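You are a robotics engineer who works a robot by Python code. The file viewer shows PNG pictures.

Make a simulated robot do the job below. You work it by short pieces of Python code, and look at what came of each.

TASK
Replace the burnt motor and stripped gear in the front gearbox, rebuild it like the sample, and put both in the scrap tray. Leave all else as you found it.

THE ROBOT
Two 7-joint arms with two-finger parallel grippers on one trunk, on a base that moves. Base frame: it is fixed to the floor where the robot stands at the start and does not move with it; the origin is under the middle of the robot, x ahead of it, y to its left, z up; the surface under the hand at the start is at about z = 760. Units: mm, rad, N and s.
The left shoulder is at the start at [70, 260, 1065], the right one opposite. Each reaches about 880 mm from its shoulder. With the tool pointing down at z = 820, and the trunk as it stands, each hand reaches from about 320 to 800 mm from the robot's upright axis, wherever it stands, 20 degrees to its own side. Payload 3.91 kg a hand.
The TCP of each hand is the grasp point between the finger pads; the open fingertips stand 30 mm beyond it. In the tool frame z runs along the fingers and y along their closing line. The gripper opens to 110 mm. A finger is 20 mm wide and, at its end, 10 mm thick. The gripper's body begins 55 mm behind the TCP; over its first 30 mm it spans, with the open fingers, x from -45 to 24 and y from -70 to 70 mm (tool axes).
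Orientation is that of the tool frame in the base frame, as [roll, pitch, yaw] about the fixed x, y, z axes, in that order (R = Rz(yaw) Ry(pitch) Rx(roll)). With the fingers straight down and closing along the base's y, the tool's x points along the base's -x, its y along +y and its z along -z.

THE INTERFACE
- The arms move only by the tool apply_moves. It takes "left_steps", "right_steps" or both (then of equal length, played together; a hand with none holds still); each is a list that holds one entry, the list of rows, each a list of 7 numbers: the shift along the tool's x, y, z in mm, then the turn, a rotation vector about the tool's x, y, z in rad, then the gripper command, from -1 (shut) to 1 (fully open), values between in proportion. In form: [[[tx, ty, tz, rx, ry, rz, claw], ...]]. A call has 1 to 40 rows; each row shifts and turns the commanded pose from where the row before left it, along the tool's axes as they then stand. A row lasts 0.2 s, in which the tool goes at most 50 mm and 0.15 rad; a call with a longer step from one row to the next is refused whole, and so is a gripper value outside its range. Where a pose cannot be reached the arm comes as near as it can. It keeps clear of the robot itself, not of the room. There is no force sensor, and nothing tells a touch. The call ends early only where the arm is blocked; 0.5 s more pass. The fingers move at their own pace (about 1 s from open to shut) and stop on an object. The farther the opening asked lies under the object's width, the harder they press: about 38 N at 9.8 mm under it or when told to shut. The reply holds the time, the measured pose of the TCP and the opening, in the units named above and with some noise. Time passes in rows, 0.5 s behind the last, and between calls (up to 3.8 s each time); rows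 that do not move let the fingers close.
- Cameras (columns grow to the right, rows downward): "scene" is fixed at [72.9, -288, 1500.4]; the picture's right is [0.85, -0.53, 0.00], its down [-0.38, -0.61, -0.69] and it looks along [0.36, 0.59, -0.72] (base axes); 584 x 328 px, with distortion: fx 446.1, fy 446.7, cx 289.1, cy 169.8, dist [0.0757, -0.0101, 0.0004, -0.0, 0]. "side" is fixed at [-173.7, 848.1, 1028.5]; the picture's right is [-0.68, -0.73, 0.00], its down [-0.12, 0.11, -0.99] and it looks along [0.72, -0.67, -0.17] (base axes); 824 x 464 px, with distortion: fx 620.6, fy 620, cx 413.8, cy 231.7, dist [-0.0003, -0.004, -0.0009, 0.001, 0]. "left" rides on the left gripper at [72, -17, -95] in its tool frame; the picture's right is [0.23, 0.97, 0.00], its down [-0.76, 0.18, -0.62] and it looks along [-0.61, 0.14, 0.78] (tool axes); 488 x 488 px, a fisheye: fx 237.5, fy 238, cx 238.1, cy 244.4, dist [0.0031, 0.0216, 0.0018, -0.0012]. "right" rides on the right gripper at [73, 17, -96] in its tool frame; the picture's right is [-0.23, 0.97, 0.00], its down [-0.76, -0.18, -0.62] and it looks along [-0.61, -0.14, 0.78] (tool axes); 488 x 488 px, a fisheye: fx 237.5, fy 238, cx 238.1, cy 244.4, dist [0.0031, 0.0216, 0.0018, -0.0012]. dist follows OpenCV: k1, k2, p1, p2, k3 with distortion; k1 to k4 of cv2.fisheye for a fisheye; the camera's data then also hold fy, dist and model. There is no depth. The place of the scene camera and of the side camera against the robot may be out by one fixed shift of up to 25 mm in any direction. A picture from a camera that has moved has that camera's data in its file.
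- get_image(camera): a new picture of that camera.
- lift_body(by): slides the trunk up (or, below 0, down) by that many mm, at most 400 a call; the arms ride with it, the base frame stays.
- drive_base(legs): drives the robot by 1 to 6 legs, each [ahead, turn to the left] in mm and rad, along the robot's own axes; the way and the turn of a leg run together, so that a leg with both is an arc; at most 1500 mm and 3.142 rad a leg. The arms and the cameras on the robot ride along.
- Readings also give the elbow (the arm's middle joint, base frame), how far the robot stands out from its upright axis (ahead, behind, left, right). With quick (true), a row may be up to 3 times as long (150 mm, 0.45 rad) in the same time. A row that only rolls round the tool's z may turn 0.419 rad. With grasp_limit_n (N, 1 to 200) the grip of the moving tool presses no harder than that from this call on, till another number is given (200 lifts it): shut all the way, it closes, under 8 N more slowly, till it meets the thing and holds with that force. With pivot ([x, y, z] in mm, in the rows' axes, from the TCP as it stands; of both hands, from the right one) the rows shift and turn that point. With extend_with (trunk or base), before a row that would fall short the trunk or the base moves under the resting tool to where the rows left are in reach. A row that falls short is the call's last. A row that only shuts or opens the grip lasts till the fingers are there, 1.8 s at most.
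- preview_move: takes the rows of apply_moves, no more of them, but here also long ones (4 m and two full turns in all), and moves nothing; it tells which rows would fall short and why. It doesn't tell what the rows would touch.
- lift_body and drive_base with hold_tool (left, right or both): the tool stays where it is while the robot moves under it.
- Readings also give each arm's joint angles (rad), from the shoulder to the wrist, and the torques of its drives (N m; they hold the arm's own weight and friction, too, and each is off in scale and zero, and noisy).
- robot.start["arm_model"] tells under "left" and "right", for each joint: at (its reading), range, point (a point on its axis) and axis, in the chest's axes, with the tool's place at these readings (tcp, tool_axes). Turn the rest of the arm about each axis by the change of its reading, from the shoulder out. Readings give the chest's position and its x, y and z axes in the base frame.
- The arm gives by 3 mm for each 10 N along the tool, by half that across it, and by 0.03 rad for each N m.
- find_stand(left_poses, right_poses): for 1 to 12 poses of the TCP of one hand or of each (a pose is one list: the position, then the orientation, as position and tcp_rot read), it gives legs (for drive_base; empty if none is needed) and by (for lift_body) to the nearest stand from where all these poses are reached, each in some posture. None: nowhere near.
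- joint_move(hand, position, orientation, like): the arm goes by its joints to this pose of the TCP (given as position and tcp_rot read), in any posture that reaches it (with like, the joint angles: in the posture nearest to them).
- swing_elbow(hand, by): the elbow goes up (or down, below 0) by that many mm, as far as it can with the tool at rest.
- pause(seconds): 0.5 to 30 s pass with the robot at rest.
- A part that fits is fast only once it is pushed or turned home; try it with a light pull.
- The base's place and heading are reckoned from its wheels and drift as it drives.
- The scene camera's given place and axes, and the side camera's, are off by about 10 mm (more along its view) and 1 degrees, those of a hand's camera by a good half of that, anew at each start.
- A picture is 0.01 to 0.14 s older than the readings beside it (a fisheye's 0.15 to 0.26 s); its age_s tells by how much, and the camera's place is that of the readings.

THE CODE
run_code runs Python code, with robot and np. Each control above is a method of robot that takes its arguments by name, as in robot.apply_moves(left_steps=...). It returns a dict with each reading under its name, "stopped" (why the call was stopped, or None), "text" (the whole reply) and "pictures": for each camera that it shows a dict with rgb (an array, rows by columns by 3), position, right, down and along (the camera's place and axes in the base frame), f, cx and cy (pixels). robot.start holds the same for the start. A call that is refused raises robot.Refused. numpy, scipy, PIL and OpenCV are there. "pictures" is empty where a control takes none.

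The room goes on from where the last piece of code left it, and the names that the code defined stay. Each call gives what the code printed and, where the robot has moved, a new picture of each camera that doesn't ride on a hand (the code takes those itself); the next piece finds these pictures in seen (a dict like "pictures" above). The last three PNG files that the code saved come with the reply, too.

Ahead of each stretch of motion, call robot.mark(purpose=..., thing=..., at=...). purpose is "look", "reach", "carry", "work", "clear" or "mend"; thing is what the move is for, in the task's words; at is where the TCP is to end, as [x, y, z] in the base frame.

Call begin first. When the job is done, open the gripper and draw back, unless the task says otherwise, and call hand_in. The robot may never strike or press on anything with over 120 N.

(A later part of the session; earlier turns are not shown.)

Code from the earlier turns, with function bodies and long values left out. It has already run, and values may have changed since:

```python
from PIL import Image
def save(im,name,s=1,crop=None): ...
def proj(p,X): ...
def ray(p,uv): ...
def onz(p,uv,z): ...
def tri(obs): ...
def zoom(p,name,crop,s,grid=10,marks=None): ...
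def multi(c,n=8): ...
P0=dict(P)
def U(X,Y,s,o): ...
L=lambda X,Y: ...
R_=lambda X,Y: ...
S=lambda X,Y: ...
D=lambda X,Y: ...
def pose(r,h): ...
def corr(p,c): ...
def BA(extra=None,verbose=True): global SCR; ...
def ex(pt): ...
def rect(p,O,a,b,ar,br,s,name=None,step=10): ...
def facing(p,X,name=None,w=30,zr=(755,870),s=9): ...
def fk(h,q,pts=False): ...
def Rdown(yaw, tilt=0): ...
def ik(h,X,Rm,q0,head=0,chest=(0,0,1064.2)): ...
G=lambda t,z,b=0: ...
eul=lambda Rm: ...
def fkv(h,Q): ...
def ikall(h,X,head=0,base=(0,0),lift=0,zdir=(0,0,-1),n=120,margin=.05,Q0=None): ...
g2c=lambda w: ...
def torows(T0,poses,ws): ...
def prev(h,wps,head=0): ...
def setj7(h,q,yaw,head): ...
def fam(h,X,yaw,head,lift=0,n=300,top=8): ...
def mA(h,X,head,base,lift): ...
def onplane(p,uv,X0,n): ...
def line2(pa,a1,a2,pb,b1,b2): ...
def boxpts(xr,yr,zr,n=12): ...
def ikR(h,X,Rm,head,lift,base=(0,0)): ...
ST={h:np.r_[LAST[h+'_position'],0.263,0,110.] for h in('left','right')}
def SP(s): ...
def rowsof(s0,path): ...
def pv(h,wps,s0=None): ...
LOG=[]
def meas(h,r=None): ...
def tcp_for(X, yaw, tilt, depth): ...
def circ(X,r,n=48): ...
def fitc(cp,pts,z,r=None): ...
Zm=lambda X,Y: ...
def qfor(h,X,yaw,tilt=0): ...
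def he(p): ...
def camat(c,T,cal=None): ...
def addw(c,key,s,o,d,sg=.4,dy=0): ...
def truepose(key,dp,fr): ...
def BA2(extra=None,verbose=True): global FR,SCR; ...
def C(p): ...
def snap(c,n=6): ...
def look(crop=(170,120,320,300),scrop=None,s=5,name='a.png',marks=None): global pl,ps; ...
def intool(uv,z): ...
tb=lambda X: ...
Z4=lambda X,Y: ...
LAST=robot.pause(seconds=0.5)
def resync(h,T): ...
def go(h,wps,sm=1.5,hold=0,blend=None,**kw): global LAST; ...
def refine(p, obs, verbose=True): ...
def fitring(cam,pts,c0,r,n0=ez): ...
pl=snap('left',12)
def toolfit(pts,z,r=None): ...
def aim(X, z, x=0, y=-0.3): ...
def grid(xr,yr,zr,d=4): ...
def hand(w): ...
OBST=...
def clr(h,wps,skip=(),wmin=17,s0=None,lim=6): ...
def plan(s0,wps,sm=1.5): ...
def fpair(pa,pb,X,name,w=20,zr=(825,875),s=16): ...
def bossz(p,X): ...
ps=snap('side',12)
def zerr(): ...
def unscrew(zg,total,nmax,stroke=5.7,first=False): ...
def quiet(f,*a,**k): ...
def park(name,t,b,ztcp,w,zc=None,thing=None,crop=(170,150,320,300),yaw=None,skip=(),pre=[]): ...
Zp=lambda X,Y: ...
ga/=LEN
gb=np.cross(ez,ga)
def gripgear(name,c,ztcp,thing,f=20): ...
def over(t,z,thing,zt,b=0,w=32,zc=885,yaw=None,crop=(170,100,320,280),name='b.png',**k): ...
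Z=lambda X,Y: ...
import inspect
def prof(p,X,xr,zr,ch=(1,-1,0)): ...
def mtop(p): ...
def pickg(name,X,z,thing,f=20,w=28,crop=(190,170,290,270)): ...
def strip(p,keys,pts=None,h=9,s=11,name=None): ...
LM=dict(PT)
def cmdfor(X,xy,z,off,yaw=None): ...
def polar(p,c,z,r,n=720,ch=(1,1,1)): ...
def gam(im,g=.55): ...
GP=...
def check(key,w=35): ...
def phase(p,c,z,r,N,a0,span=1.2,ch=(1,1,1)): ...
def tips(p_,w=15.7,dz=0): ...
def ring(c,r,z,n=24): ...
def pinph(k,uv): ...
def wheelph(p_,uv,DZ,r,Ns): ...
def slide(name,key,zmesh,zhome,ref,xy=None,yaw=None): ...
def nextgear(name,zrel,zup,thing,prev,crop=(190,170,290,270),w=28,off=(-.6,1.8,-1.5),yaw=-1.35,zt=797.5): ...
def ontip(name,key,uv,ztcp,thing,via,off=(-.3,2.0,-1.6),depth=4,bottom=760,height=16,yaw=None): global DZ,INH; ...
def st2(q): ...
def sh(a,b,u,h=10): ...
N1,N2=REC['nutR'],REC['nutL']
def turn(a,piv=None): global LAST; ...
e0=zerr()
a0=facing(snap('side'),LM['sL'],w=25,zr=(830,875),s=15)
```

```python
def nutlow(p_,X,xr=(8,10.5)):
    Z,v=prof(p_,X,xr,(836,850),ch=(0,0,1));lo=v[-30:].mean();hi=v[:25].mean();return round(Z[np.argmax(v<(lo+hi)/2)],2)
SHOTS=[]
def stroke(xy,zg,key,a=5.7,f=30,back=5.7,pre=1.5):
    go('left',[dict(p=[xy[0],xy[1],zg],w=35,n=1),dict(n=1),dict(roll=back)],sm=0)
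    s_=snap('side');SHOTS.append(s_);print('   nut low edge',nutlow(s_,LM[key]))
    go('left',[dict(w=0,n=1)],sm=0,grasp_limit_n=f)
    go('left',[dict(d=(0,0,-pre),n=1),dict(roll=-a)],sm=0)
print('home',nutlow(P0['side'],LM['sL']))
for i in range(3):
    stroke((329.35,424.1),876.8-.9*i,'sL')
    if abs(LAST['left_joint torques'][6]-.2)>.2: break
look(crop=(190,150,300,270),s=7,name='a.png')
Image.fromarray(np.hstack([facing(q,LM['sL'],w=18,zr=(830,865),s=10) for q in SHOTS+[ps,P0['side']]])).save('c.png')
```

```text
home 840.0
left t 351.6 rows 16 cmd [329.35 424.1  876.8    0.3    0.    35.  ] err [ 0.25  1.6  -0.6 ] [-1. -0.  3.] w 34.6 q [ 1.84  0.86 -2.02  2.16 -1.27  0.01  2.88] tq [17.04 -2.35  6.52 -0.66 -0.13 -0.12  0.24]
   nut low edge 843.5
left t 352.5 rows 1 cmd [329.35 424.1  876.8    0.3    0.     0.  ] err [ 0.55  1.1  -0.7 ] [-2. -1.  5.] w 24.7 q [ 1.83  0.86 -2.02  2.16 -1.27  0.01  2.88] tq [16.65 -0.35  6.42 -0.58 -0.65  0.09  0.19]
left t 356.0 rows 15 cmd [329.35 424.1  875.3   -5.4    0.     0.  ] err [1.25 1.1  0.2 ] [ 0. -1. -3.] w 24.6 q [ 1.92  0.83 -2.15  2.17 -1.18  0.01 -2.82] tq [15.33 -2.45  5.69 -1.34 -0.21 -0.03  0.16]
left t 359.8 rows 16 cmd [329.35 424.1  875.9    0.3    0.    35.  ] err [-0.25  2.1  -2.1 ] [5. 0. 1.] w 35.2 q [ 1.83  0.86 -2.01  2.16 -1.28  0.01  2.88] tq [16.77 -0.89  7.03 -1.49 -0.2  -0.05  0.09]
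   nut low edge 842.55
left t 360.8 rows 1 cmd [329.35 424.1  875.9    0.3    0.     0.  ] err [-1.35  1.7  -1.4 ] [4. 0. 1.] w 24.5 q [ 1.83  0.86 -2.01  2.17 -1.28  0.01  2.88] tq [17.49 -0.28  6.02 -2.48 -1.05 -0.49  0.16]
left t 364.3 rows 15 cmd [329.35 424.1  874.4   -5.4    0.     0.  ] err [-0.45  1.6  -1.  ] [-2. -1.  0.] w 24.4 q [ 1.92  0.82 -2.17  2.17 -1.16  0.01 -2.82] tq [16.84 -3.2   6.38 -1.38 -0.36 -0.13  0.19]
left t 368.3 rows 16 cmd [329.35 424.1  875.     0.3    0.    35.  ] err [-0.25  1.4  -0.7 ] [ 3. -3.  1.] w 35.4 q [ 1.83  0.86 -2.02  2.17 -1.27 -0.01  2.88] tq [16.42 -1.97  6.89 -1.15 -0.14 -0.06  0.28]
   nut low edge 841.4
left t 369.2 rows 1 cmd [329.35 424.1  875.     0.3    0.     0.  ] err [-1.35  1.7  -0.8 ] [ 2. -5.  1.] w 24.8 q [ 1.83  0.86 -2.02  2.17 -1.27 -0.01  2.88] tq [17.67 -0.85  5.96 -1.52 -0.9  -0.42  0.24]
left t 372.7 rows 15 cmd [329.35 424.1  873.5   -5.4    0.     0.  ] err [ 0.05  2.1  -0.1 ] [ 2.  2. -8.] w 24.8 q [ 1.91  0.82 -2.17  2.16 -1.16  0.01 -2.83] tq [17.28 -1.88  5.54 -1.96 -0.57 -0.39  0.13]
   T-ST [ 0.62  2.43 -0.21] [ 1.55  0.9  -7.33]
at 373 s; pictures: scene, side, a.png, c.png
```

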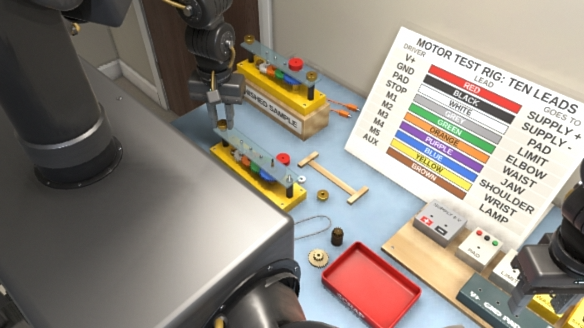

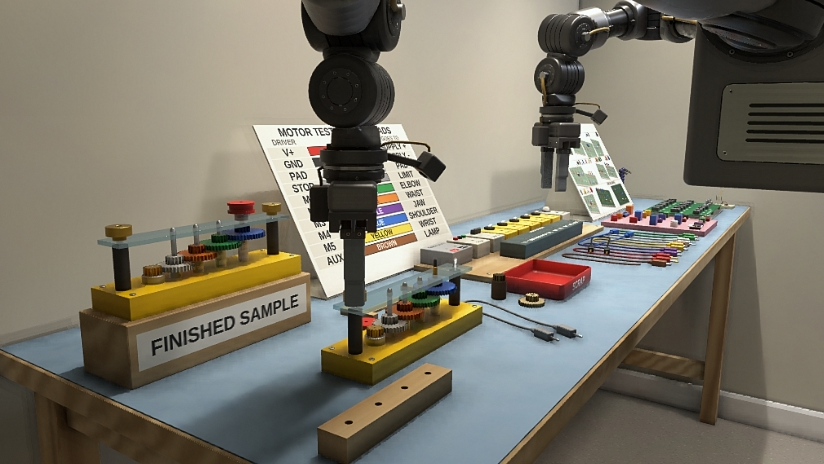

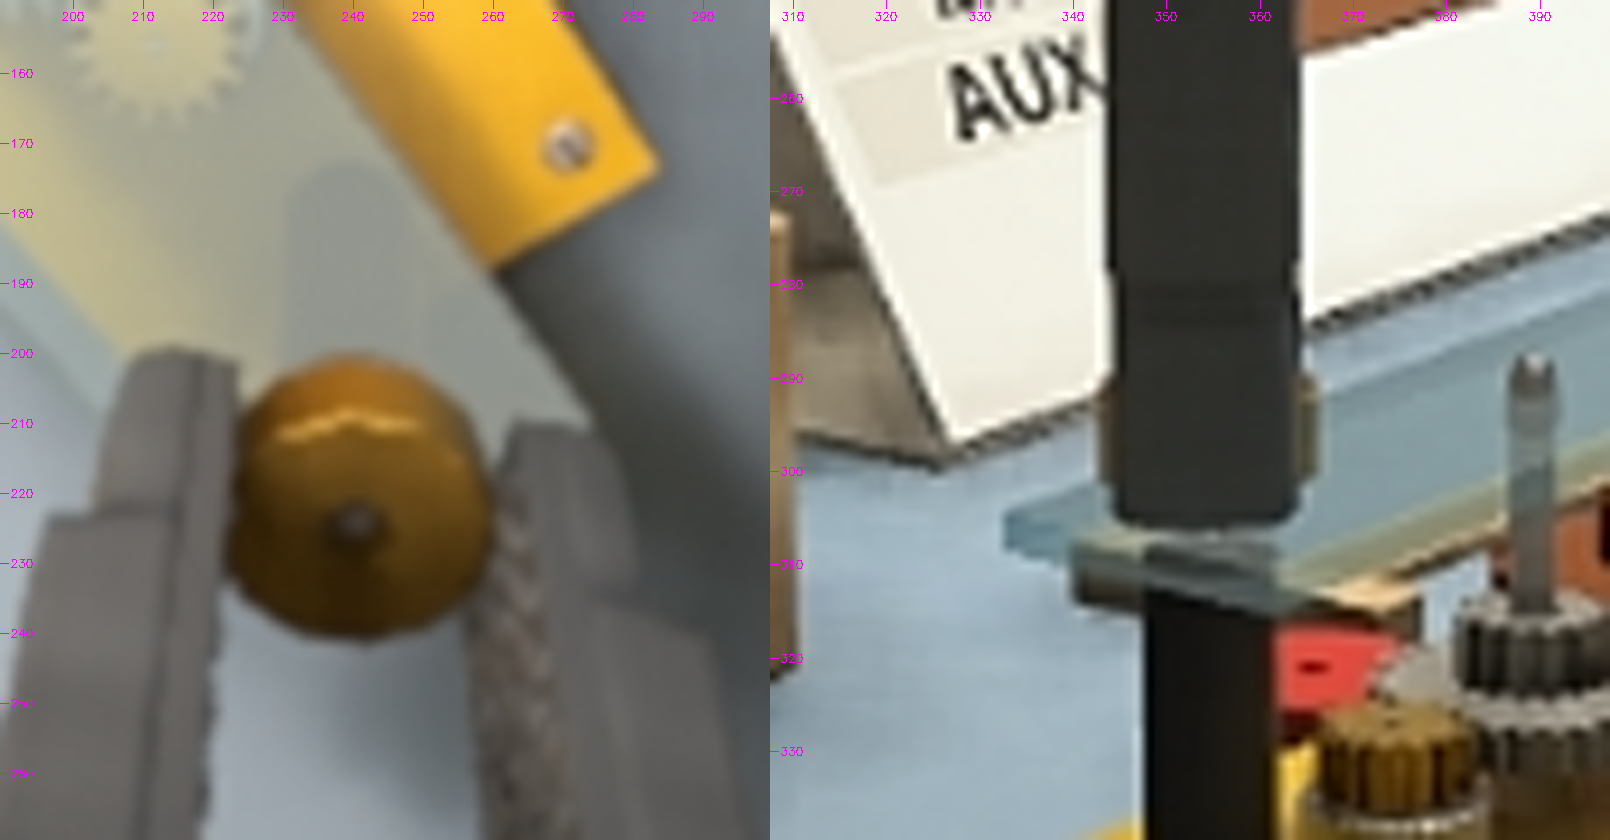

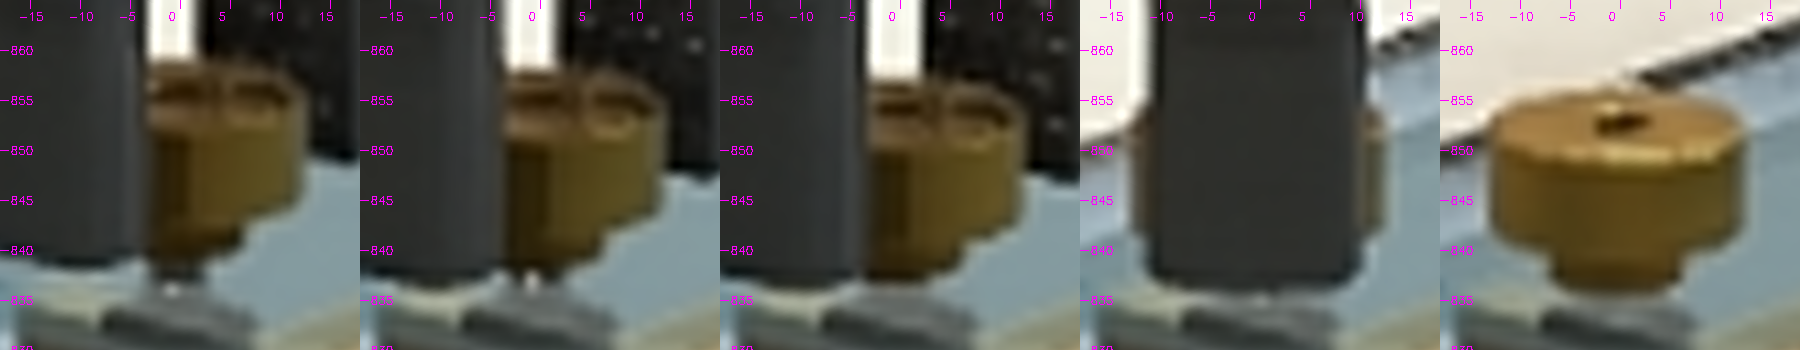

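```python
def finish(xy,zg,key,first,step=.82,back=5.236,f=30,lim=.18):
    stroke(xy,zg,key,a=first,back=back,f=f,pre=1.2);done=first
    while True:
        tq=LAST['left_joint torques'][6];dy=meas('left')[1][2]
        print('   turned',round(done,2),'tq7',tq,'lag',round(dy,1),'w',LAST['left_grip_width'])
        if abs(tq-.2)>lim or dy>14 or done+step>back+.01: break
        go('left',[dict(roll=-step)],sm=0);done+=step
    return done
finish((329.35,424.1),874.2,'sL',2.05)
look(crop=(205,190,275,255),s=10,name='a.png')
Image.fromarray(np.hstack([facing(q,LM['sL'],w=18,zr=(830,865),s=14) for q in SHOTS[-1:]+[ps,P0['side']]])).save('c.png')
```

```text
left t 376.3 rows 15 cmd [329.35 424.1  874.2   -0.16   0.    35.  ] err [-0.65  1.5   0.4 ] [ 1. -1.  4.] w 35.4 q [ 1.83  0.86 -2.02  2.17 -1.27  0.    2.42] tq [16.78 -2.    6.66 -0.91 -0.24 -0.1   0.14]
   nut low edge 840.45
left t 377.3 rows 1 cmd [329.35 424.1  874.2   -0.16   0.     0.  ] err [-2.15  2.3  -0.7 ] [-1. -1.  4.] w 24.2 q [ 1.83  0.86 -2.02  2.17 -1.27  0.    2.42] tq [17.9  -1.47  6.89 -1.59 -0.54 -0.72  0.23]
left t 379.0 rows 6 cmd [329.35 424.1  873.    -2.21   0.     0.  ] err [-0.85  2.7  -0.2 ] [-1.  2. -1.] w 24.1 q [ 1.85  0.85 -2.07  2.16 -1.23  0.01  0.36] tq [15.5  -0.62  5.21 -0.67 -0.54  0.08  0.11]
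   turned 2.05 tq7 0.11 lag -0.6 w 24.1
left t 379.7 rows 2 cmd [329.35 424.1  873.    -3.03   0.     0.  ] err [-0.95  2.3  -0.3 ] [-1.  1. 13.] w 24.6 q [ 1.88  0.84 -2.09  2.16 -1.22  0.01 -0.44] tq [15.61 -1.31  5.82 -0.39 -0.81  0.   -0.2 ]
   turned 2.87 tq7 -0.2 lag 13.4 w 24.6
   T-ST [-0.53  2.68 -0.53] [-0.47  1.54 14.27]
at 380 s; pictures: scene, side, a.png, c.png
```

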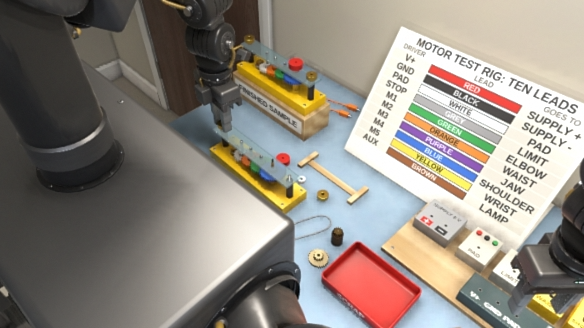

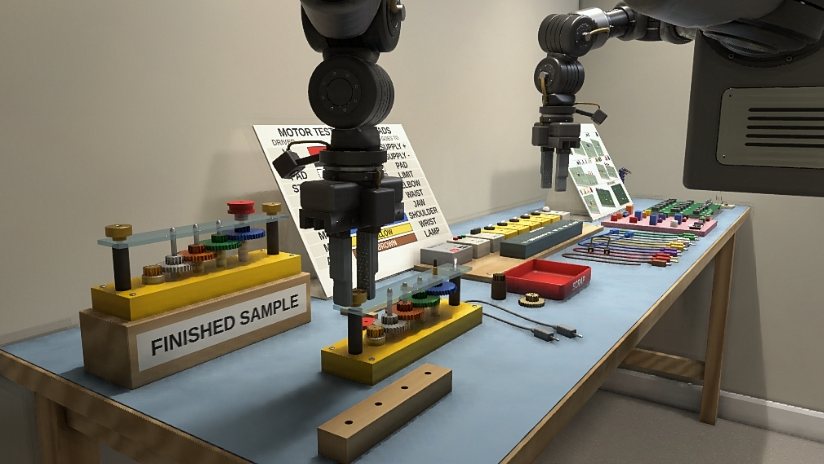

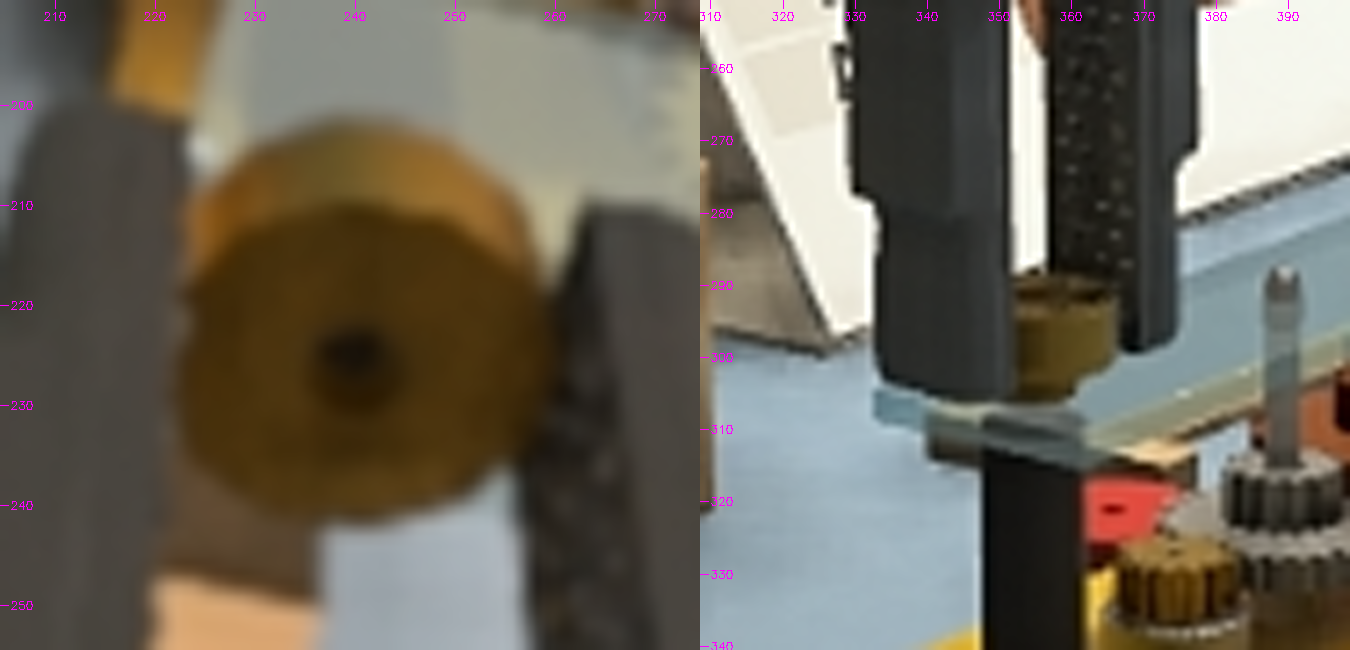

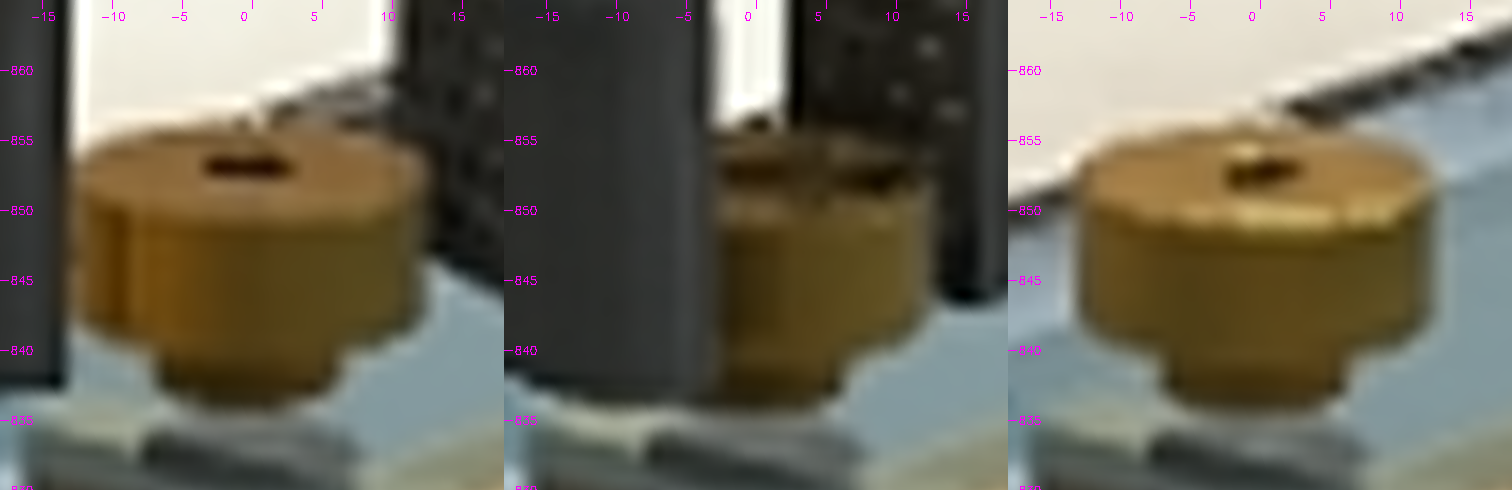

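```python
print(nutlow(ps,LM['sL']))
def nutang(p_,X,z=852.4):
    # angle of the 12 corners of the nut's top, from the outline on the camera-far side
    c=onz(C(p_),np.array(p_['uv']),z);best=[]
    return rect(p_,c,ga,gb,(-17,17),(-17,17),20,None,5)
pl['uv']=(240.2,226.3);pa=pl
go('left',[dict(d=(0,0,2.8),n=1),dict(roll=-.26)],sm=0)
look(crop=(205,190,275,255),s=10,name='a.png');pl['uv']=(240.2,226.3);print(nutlow(ps,LM['sL']))
Image.fromarray(gam(np.hstack([nutang(pa,None),nutang(pl,None)]),.6)).save('b.png')
```

```text
840.0
left t 380.5 rows 2 cmd [329.35 424.1  875.8   -3.29   0.     0.  ] err [-0.35  2.1  -1.9 ] [-2.  3.  7.] w 24.7 q [ 1.89  0.84 -2.11  2.17 -1.2   0.02 -0.7 ] tq [18.81 -1.47  7.52 -0.62 -0.86 -0.18  0.  ]
   T-ST [-0.44  2.91 -2.13] [-3.76  2.55  7.79]
840.05
at 381 s; pictures: scene, side, a.png, b.png
```

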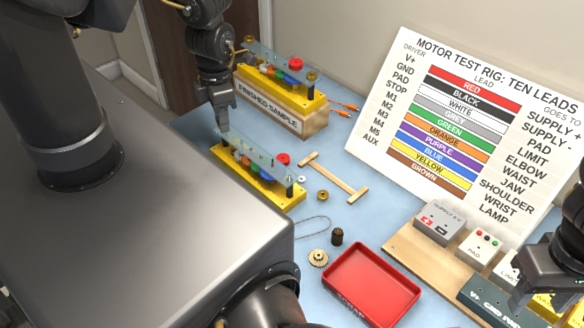

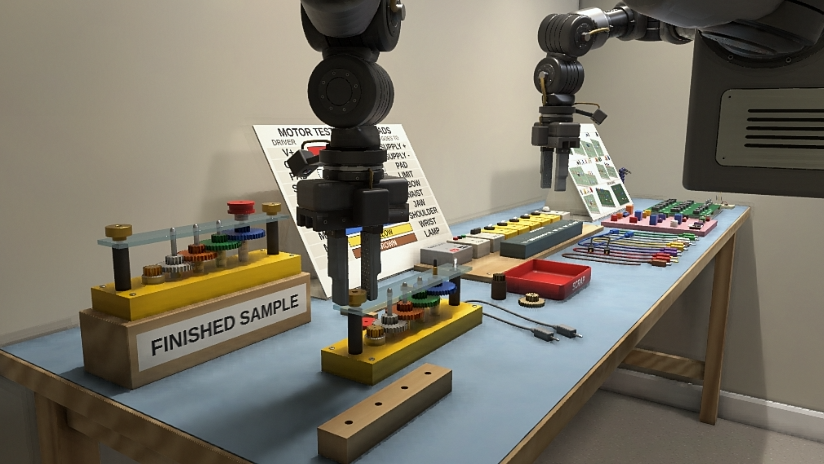

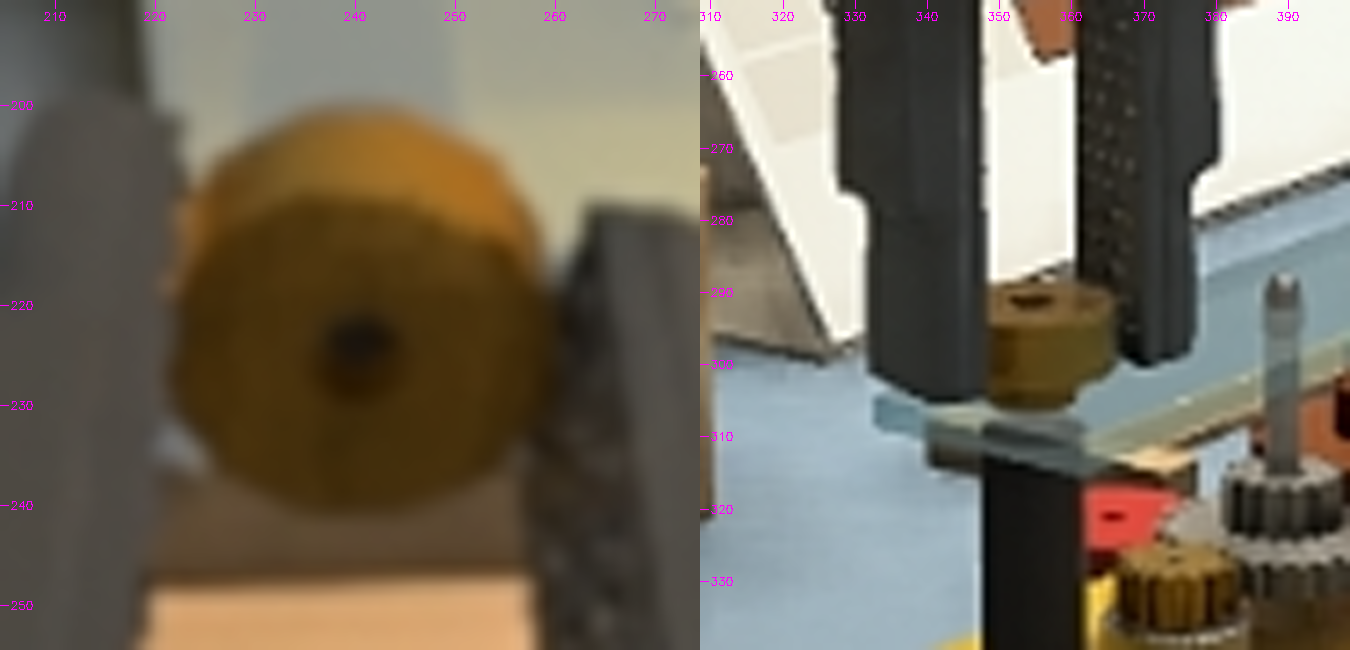

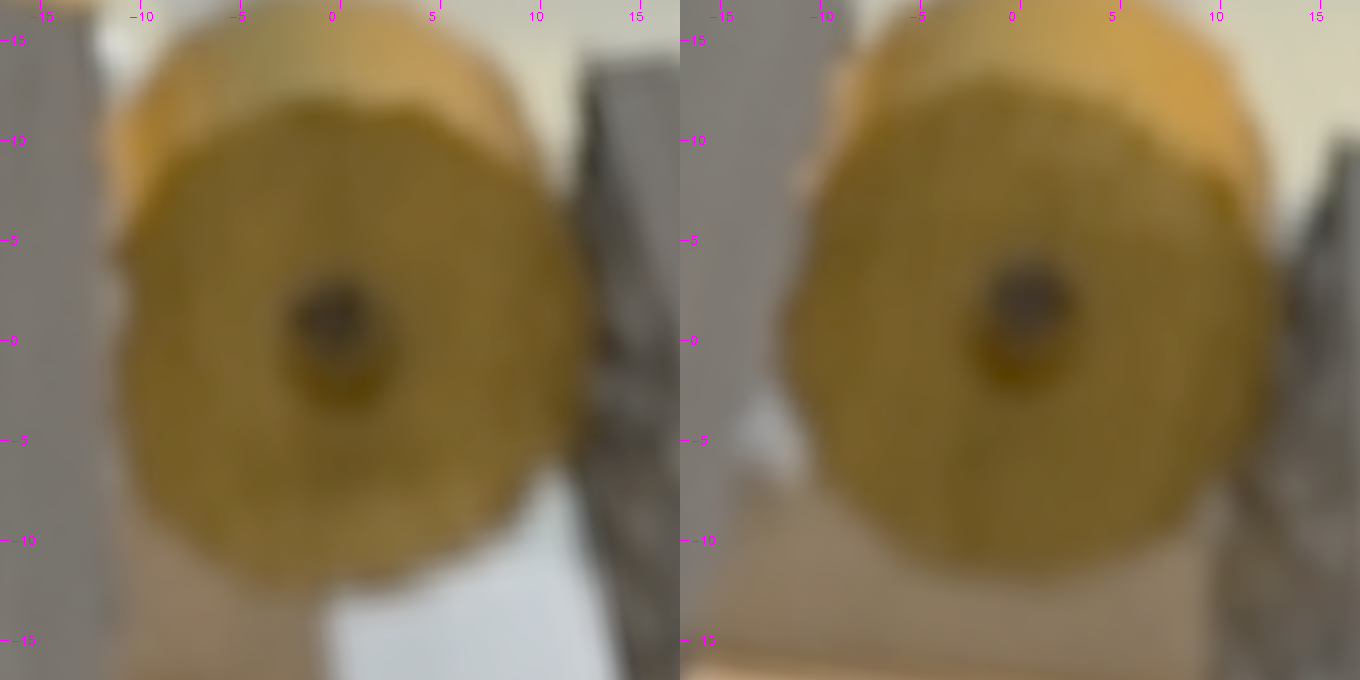

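```python
OBST['nutL']=(0,0,13,838,853)
robot.mark(purpose='clear',thing='left thumb nut',at=[329.4,424.1,900])
go('left',[dict(w=38,n=1)],sm=0)
p=cmdfor(GP['nutR'],(0,-.4),795.0,(-.6,2.0,-.9),-1.35);print(p)
s=ST['left'][:3]
W=[dict(d=(0,0,24),v=16,yaw=-3.15,om=.145),dict(p=G(170,902,42),v=32,yaw=-2.2,om=.145),dict(p=p+[0,0,70],v=30,yaw=-1.6,om=.145),dict(p=p+[0,0,12],v=24,yaw=-1.35),dict(p=p,v=5)]
near=clr('left',W,skip=('nutRp',));assert all(v>2 for v in near.values())
robot.mark(purpose='reach',thing='right thumb nut',at=list(p))
go('left',W,sm=1.3)
go('left',[dict(w=0,n=1)],sm=0,grasp_limit_n=30)
look(crop=(195,175,290,270),s=8,name='a.png');N1['pick']=dict(ST=ST['left'].copy(),pl=pl,ps=ps);OBST.pop('nutRp')
print(nutlow(ps,LM['sL']))
Image.fromarray(np.hstack([facing(q,LM['sL'],w=18,zr=(825,865),s=14) for q in [ps,P0['side']]])).save('c.png')
```

```text
left t 381.3 rows 1 cmd [329.35 424.1  875.8   -3.29   0.    38.  ] err [-0.45  2.1  -1.7 ] [ 1. -0.  0.] w 37.7 q [ 1.9   0.84 -2.11  2.17 -1.21  0.02 -0.71] tq [17.32 -2.52  6.64 -0.98 -0.11 -0.16  0.23]
[446.38 185.63 795.9 ]
   near: {'nutL': 5.5}
left t 385.5 rows 19 cmd [446.38 185.63 795.9   -1.35   0.    38.  ] err [-0.78  2.07 -0.1 ] [4. 2. 1.] w 37.7 q [ 1.61  0.12 -1.98  1.69 -1.17 -0.01  1.52] tq [21.84  1.53  7.41 -0.79 -0.11 -0.14  0.3 ]
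left t 386.5 rows 1 cmd [446.38 185.63 795.9   -1.35   0.     0.  ] err [-1.18  2.47 -0.2 ] [ 0. -1.  2.] w 24.8 q [ 1.61  0.12 -1.98  1.7  -1.16 -0.02  1.52] tq [22.08  1.22  6.99 -1.42 -0.01 -0.15  0.14]
   T-ST [-1.59  2.44 -0.85] [ 0.37 -1.21  2.35]
840.1
at 387 s; pictures: scene, side, a.png, c.png
```

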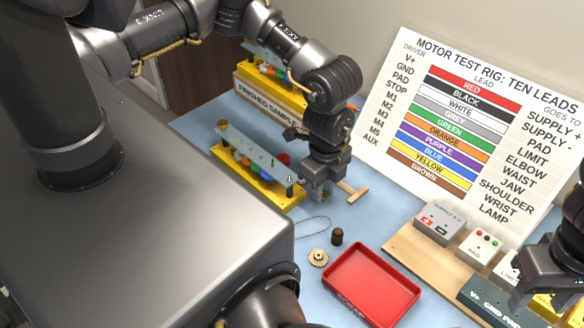

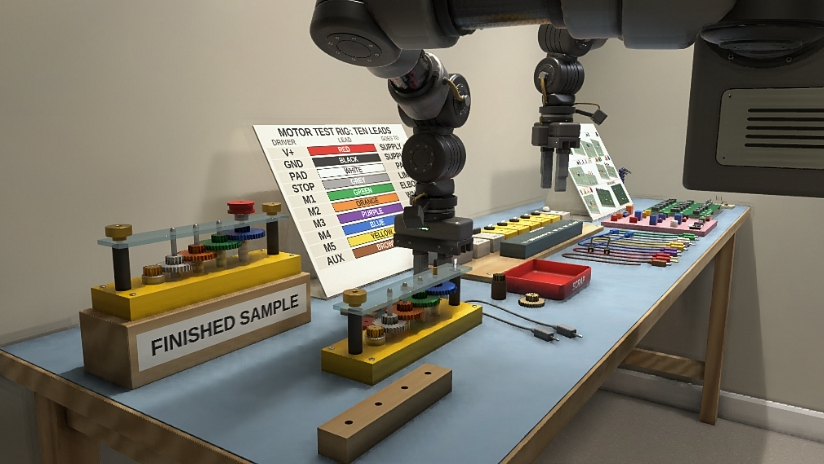

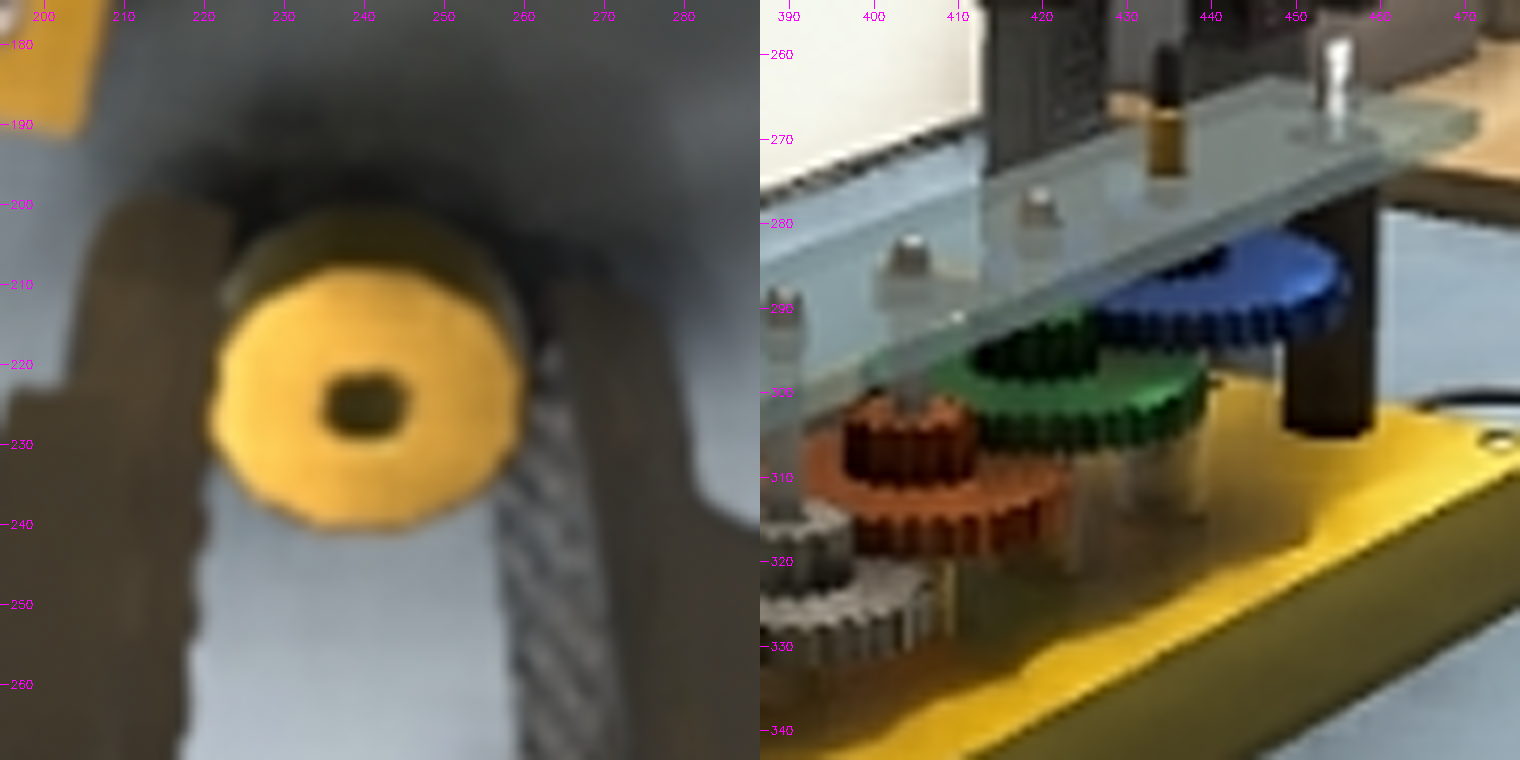

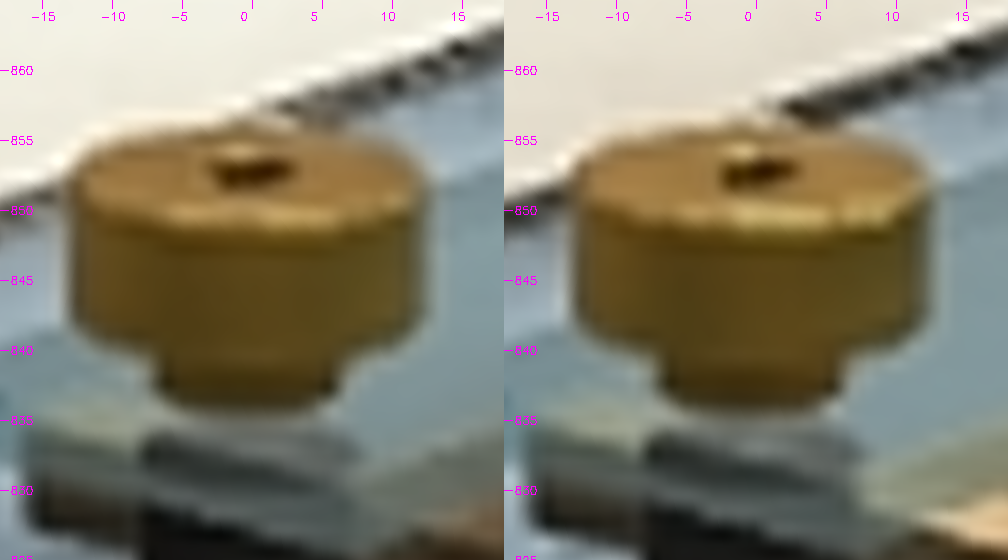

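```python
LM['sR'][2]=849.8
ks=['sNR','sFR','t4','t3']
ontip('nutR','sR',(240.1,225.2),795.3,'right thumb nut',[dict(d=(0,0,16),v=10),dict(p=G(258,875,62),v=30,yaw=-.95,om=.145),dict(p=G(242,908,36),v=28,yaw=-.6,om=.145)],off=(-.2,1.7,-1.3),height=15,yaw=-.33,depth=4.5)
```

```text
in hand [ 0.11 -0.27 20.3 ]
[377.63 211.79 886.4 ]
   near: {'studR': 5.1}
left t 390.2 rows 17 cmd [377.63 211.79 881.9   -0.33   0.     0.  ] err [-0.13  2.21  0.1 ] [-1. -1.  0.] w 24.8 q [ 1.78  0.26 -1.9   2.1  -1.23  0.04  2.79] tq [19.52  1.06  6.39 -1.4  -0.26  0.02  0.15]
   T-ST [ 0.69  2.25 -0.47] [-1.61 -0.82  0.35]
at 390 s; pictures: scene, side, a.png, b.png, c.png
```

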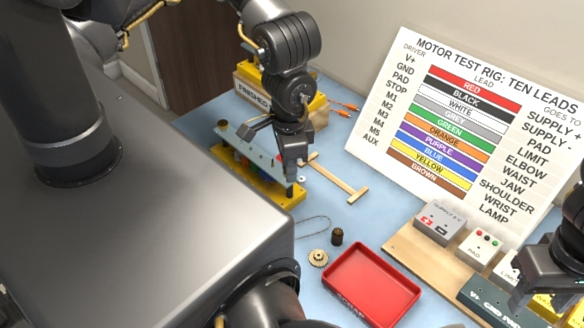

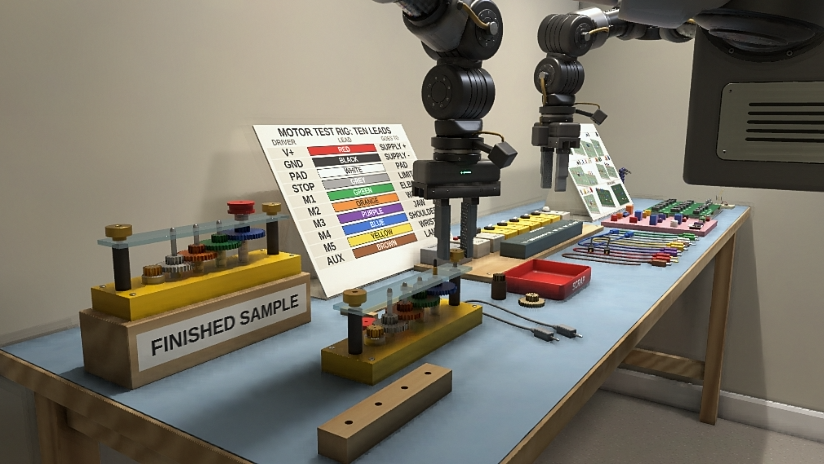

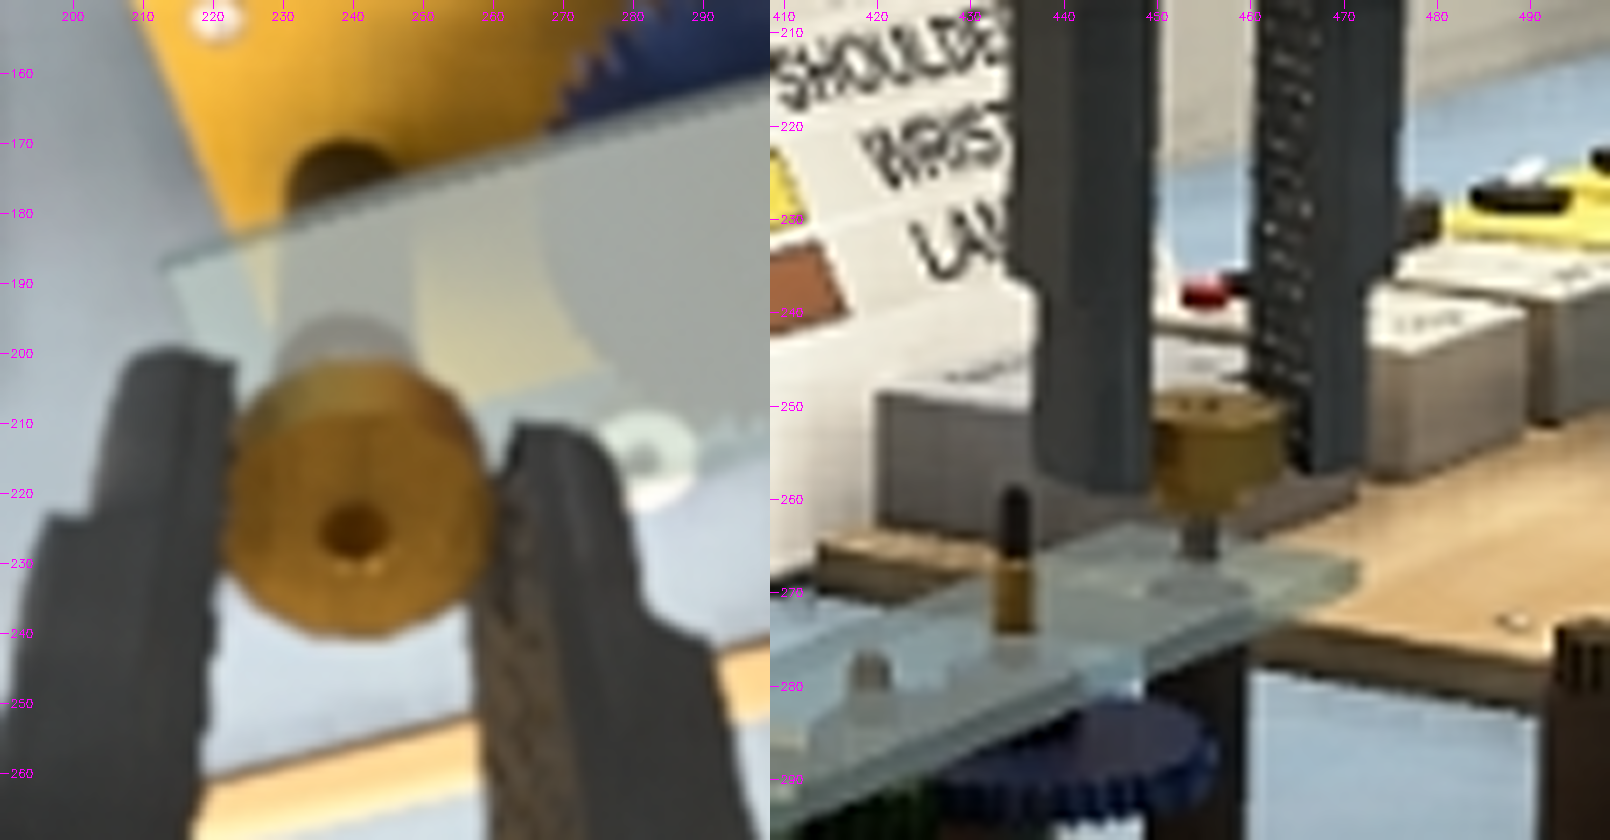

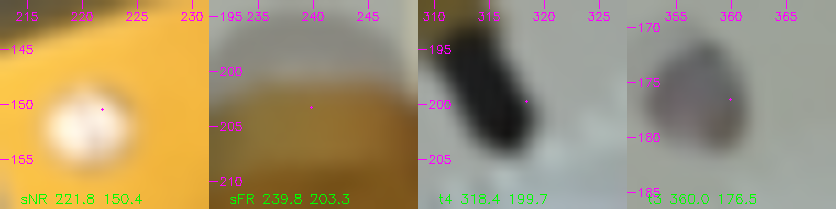

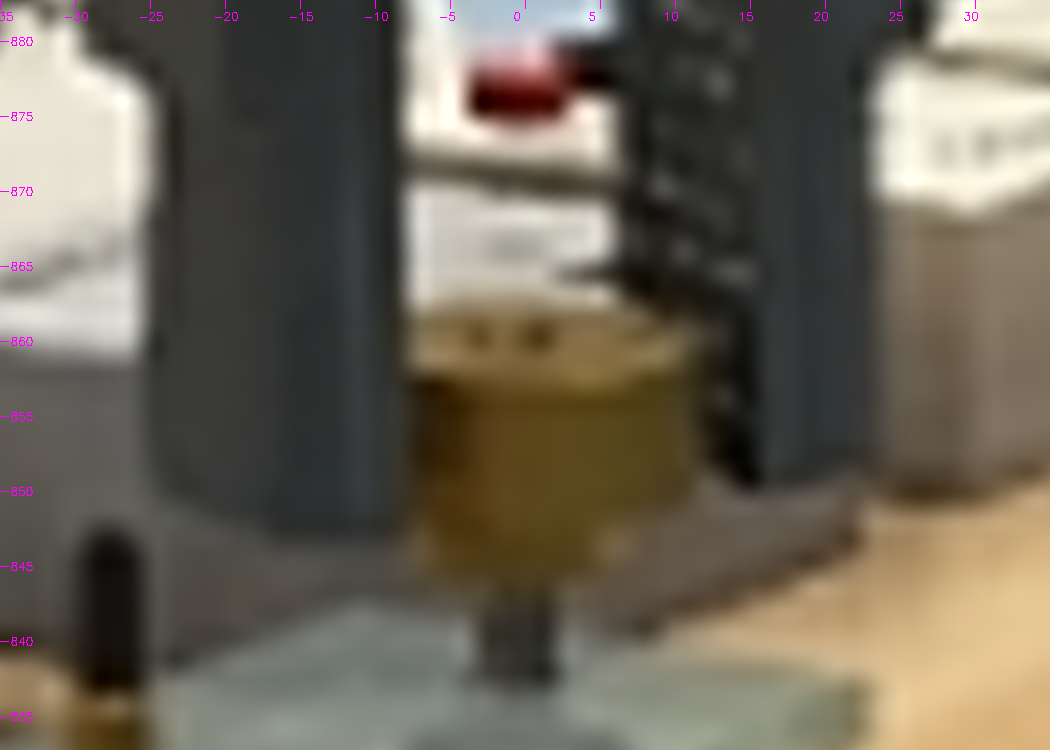

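```python
def nutlow(p_,X,xr=(-3,3)):
    Z,v=prof(p_,X,xr,(849,863),ch=(1,0,-1));lo=v[:40].mean();hi=v[-20:].mean();k=np.where(v>(lo+hi)/2)[0];return round(Z[k[-1]],2)
print('home top edge',nutlow(P0['side'],LM['sR']))
robot.mark(purpose='work',thing='right thumb nut',at=[377.3,211.4,873])
go('left',[dict(p=[377.3,211.4,875.8],v=2.5)],sm=.6);print(zerr(),nutlow(snap('side'),LM['sR']))
go('left',[dict(roll=-5.7)],sm=0);print(zerr())
SHOTS=[]
for i in range(3):
    stroke((377.2,211.4),876.6-.9*i,'sR')
    if abs(LAST['left_joint torques'][6]-.2)>.2: break
    if i==0 and nutlow(SHOTS[-1],LM['sR'])>858.9: break
look(crop=(190,150,300,270),s=7,name='a.png')
Image.fromarray(np.hstack([facing(q,LM['sR'],w=18,zr=(830,865),s=10) for q in SHOTS+[ps,P0['side']]])).save('c.png')
```

```text
home top edge 861.65
left t 391.2 rows 4 cmd [377.3  211.4  875.8   -0.33   0.     0.  ] err [-0.9  2.3  1.9] [-0.  1.  0.] w 24.8 q [ 1.77  0.26 -1.91  2.09 -1.23  0.03  2.78] tq [18.59  2.01  5.6  -1.86 -0.43 -0.22  0.14]
1.8289390110290924 862.3
left t 394.4 rows 14 cmd [377.3  211.4  875.8   -6.03   0.     0.  ] err [-0.4  1.8  1.4] [ 2. -1. -1.] w 24.8 q [ 1.94  0.17 -2.17  2.11 -0.94  0.07 -2.88] tq [18.47  1.43  5.3  -1.89  0.02 -0.41  0.16]
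1.2149800165293527
left t 398.3 rows 16 cmd [377.2  211.4  876.6   -0.33   0.    35.  ] err [1.2 1.5 0. ] [ 2. -1.  8.] w 35.0 q [ 1.78  0.26 -1.91  2.1  -1.23  0.03  2.8 ] tq [20.79  0.99  7.25 -1.45 -0.1   0.03  0.25]
   nut low edge 862.4
left t 399.2 rows 1 cmd [377.2  211.4  876.6   -0.33   0.     0.  ] err [ 0.2  1.3 -0.7] [-1.  0. -2.] w 24.5 q [ 1.78  0.26 -1.91  2.1  -1.23  0.03  2.79] tq [20.38  0.63  7.23 -1.76 -0.25 -0.03  0.23]
left t 402.6 rows 15 cmd [377.2  211.4  875.1   -6.03   0.     0.  ] err [-0.2  1.4  0.4] [ 2. -1.  0.] w 24.5 q [ 1.95  0.17 -2.17  2.11 -0.94  0.07 -2.88] tq [20.14  1.21  5.47 -1.13 -0.39 -0.02  0.26]
   T-ST [-0.07  1.89  0.36] [ 2.62 -0.53  0.42]
at 403 s; pictures: scene, side, a.png, c.png
```

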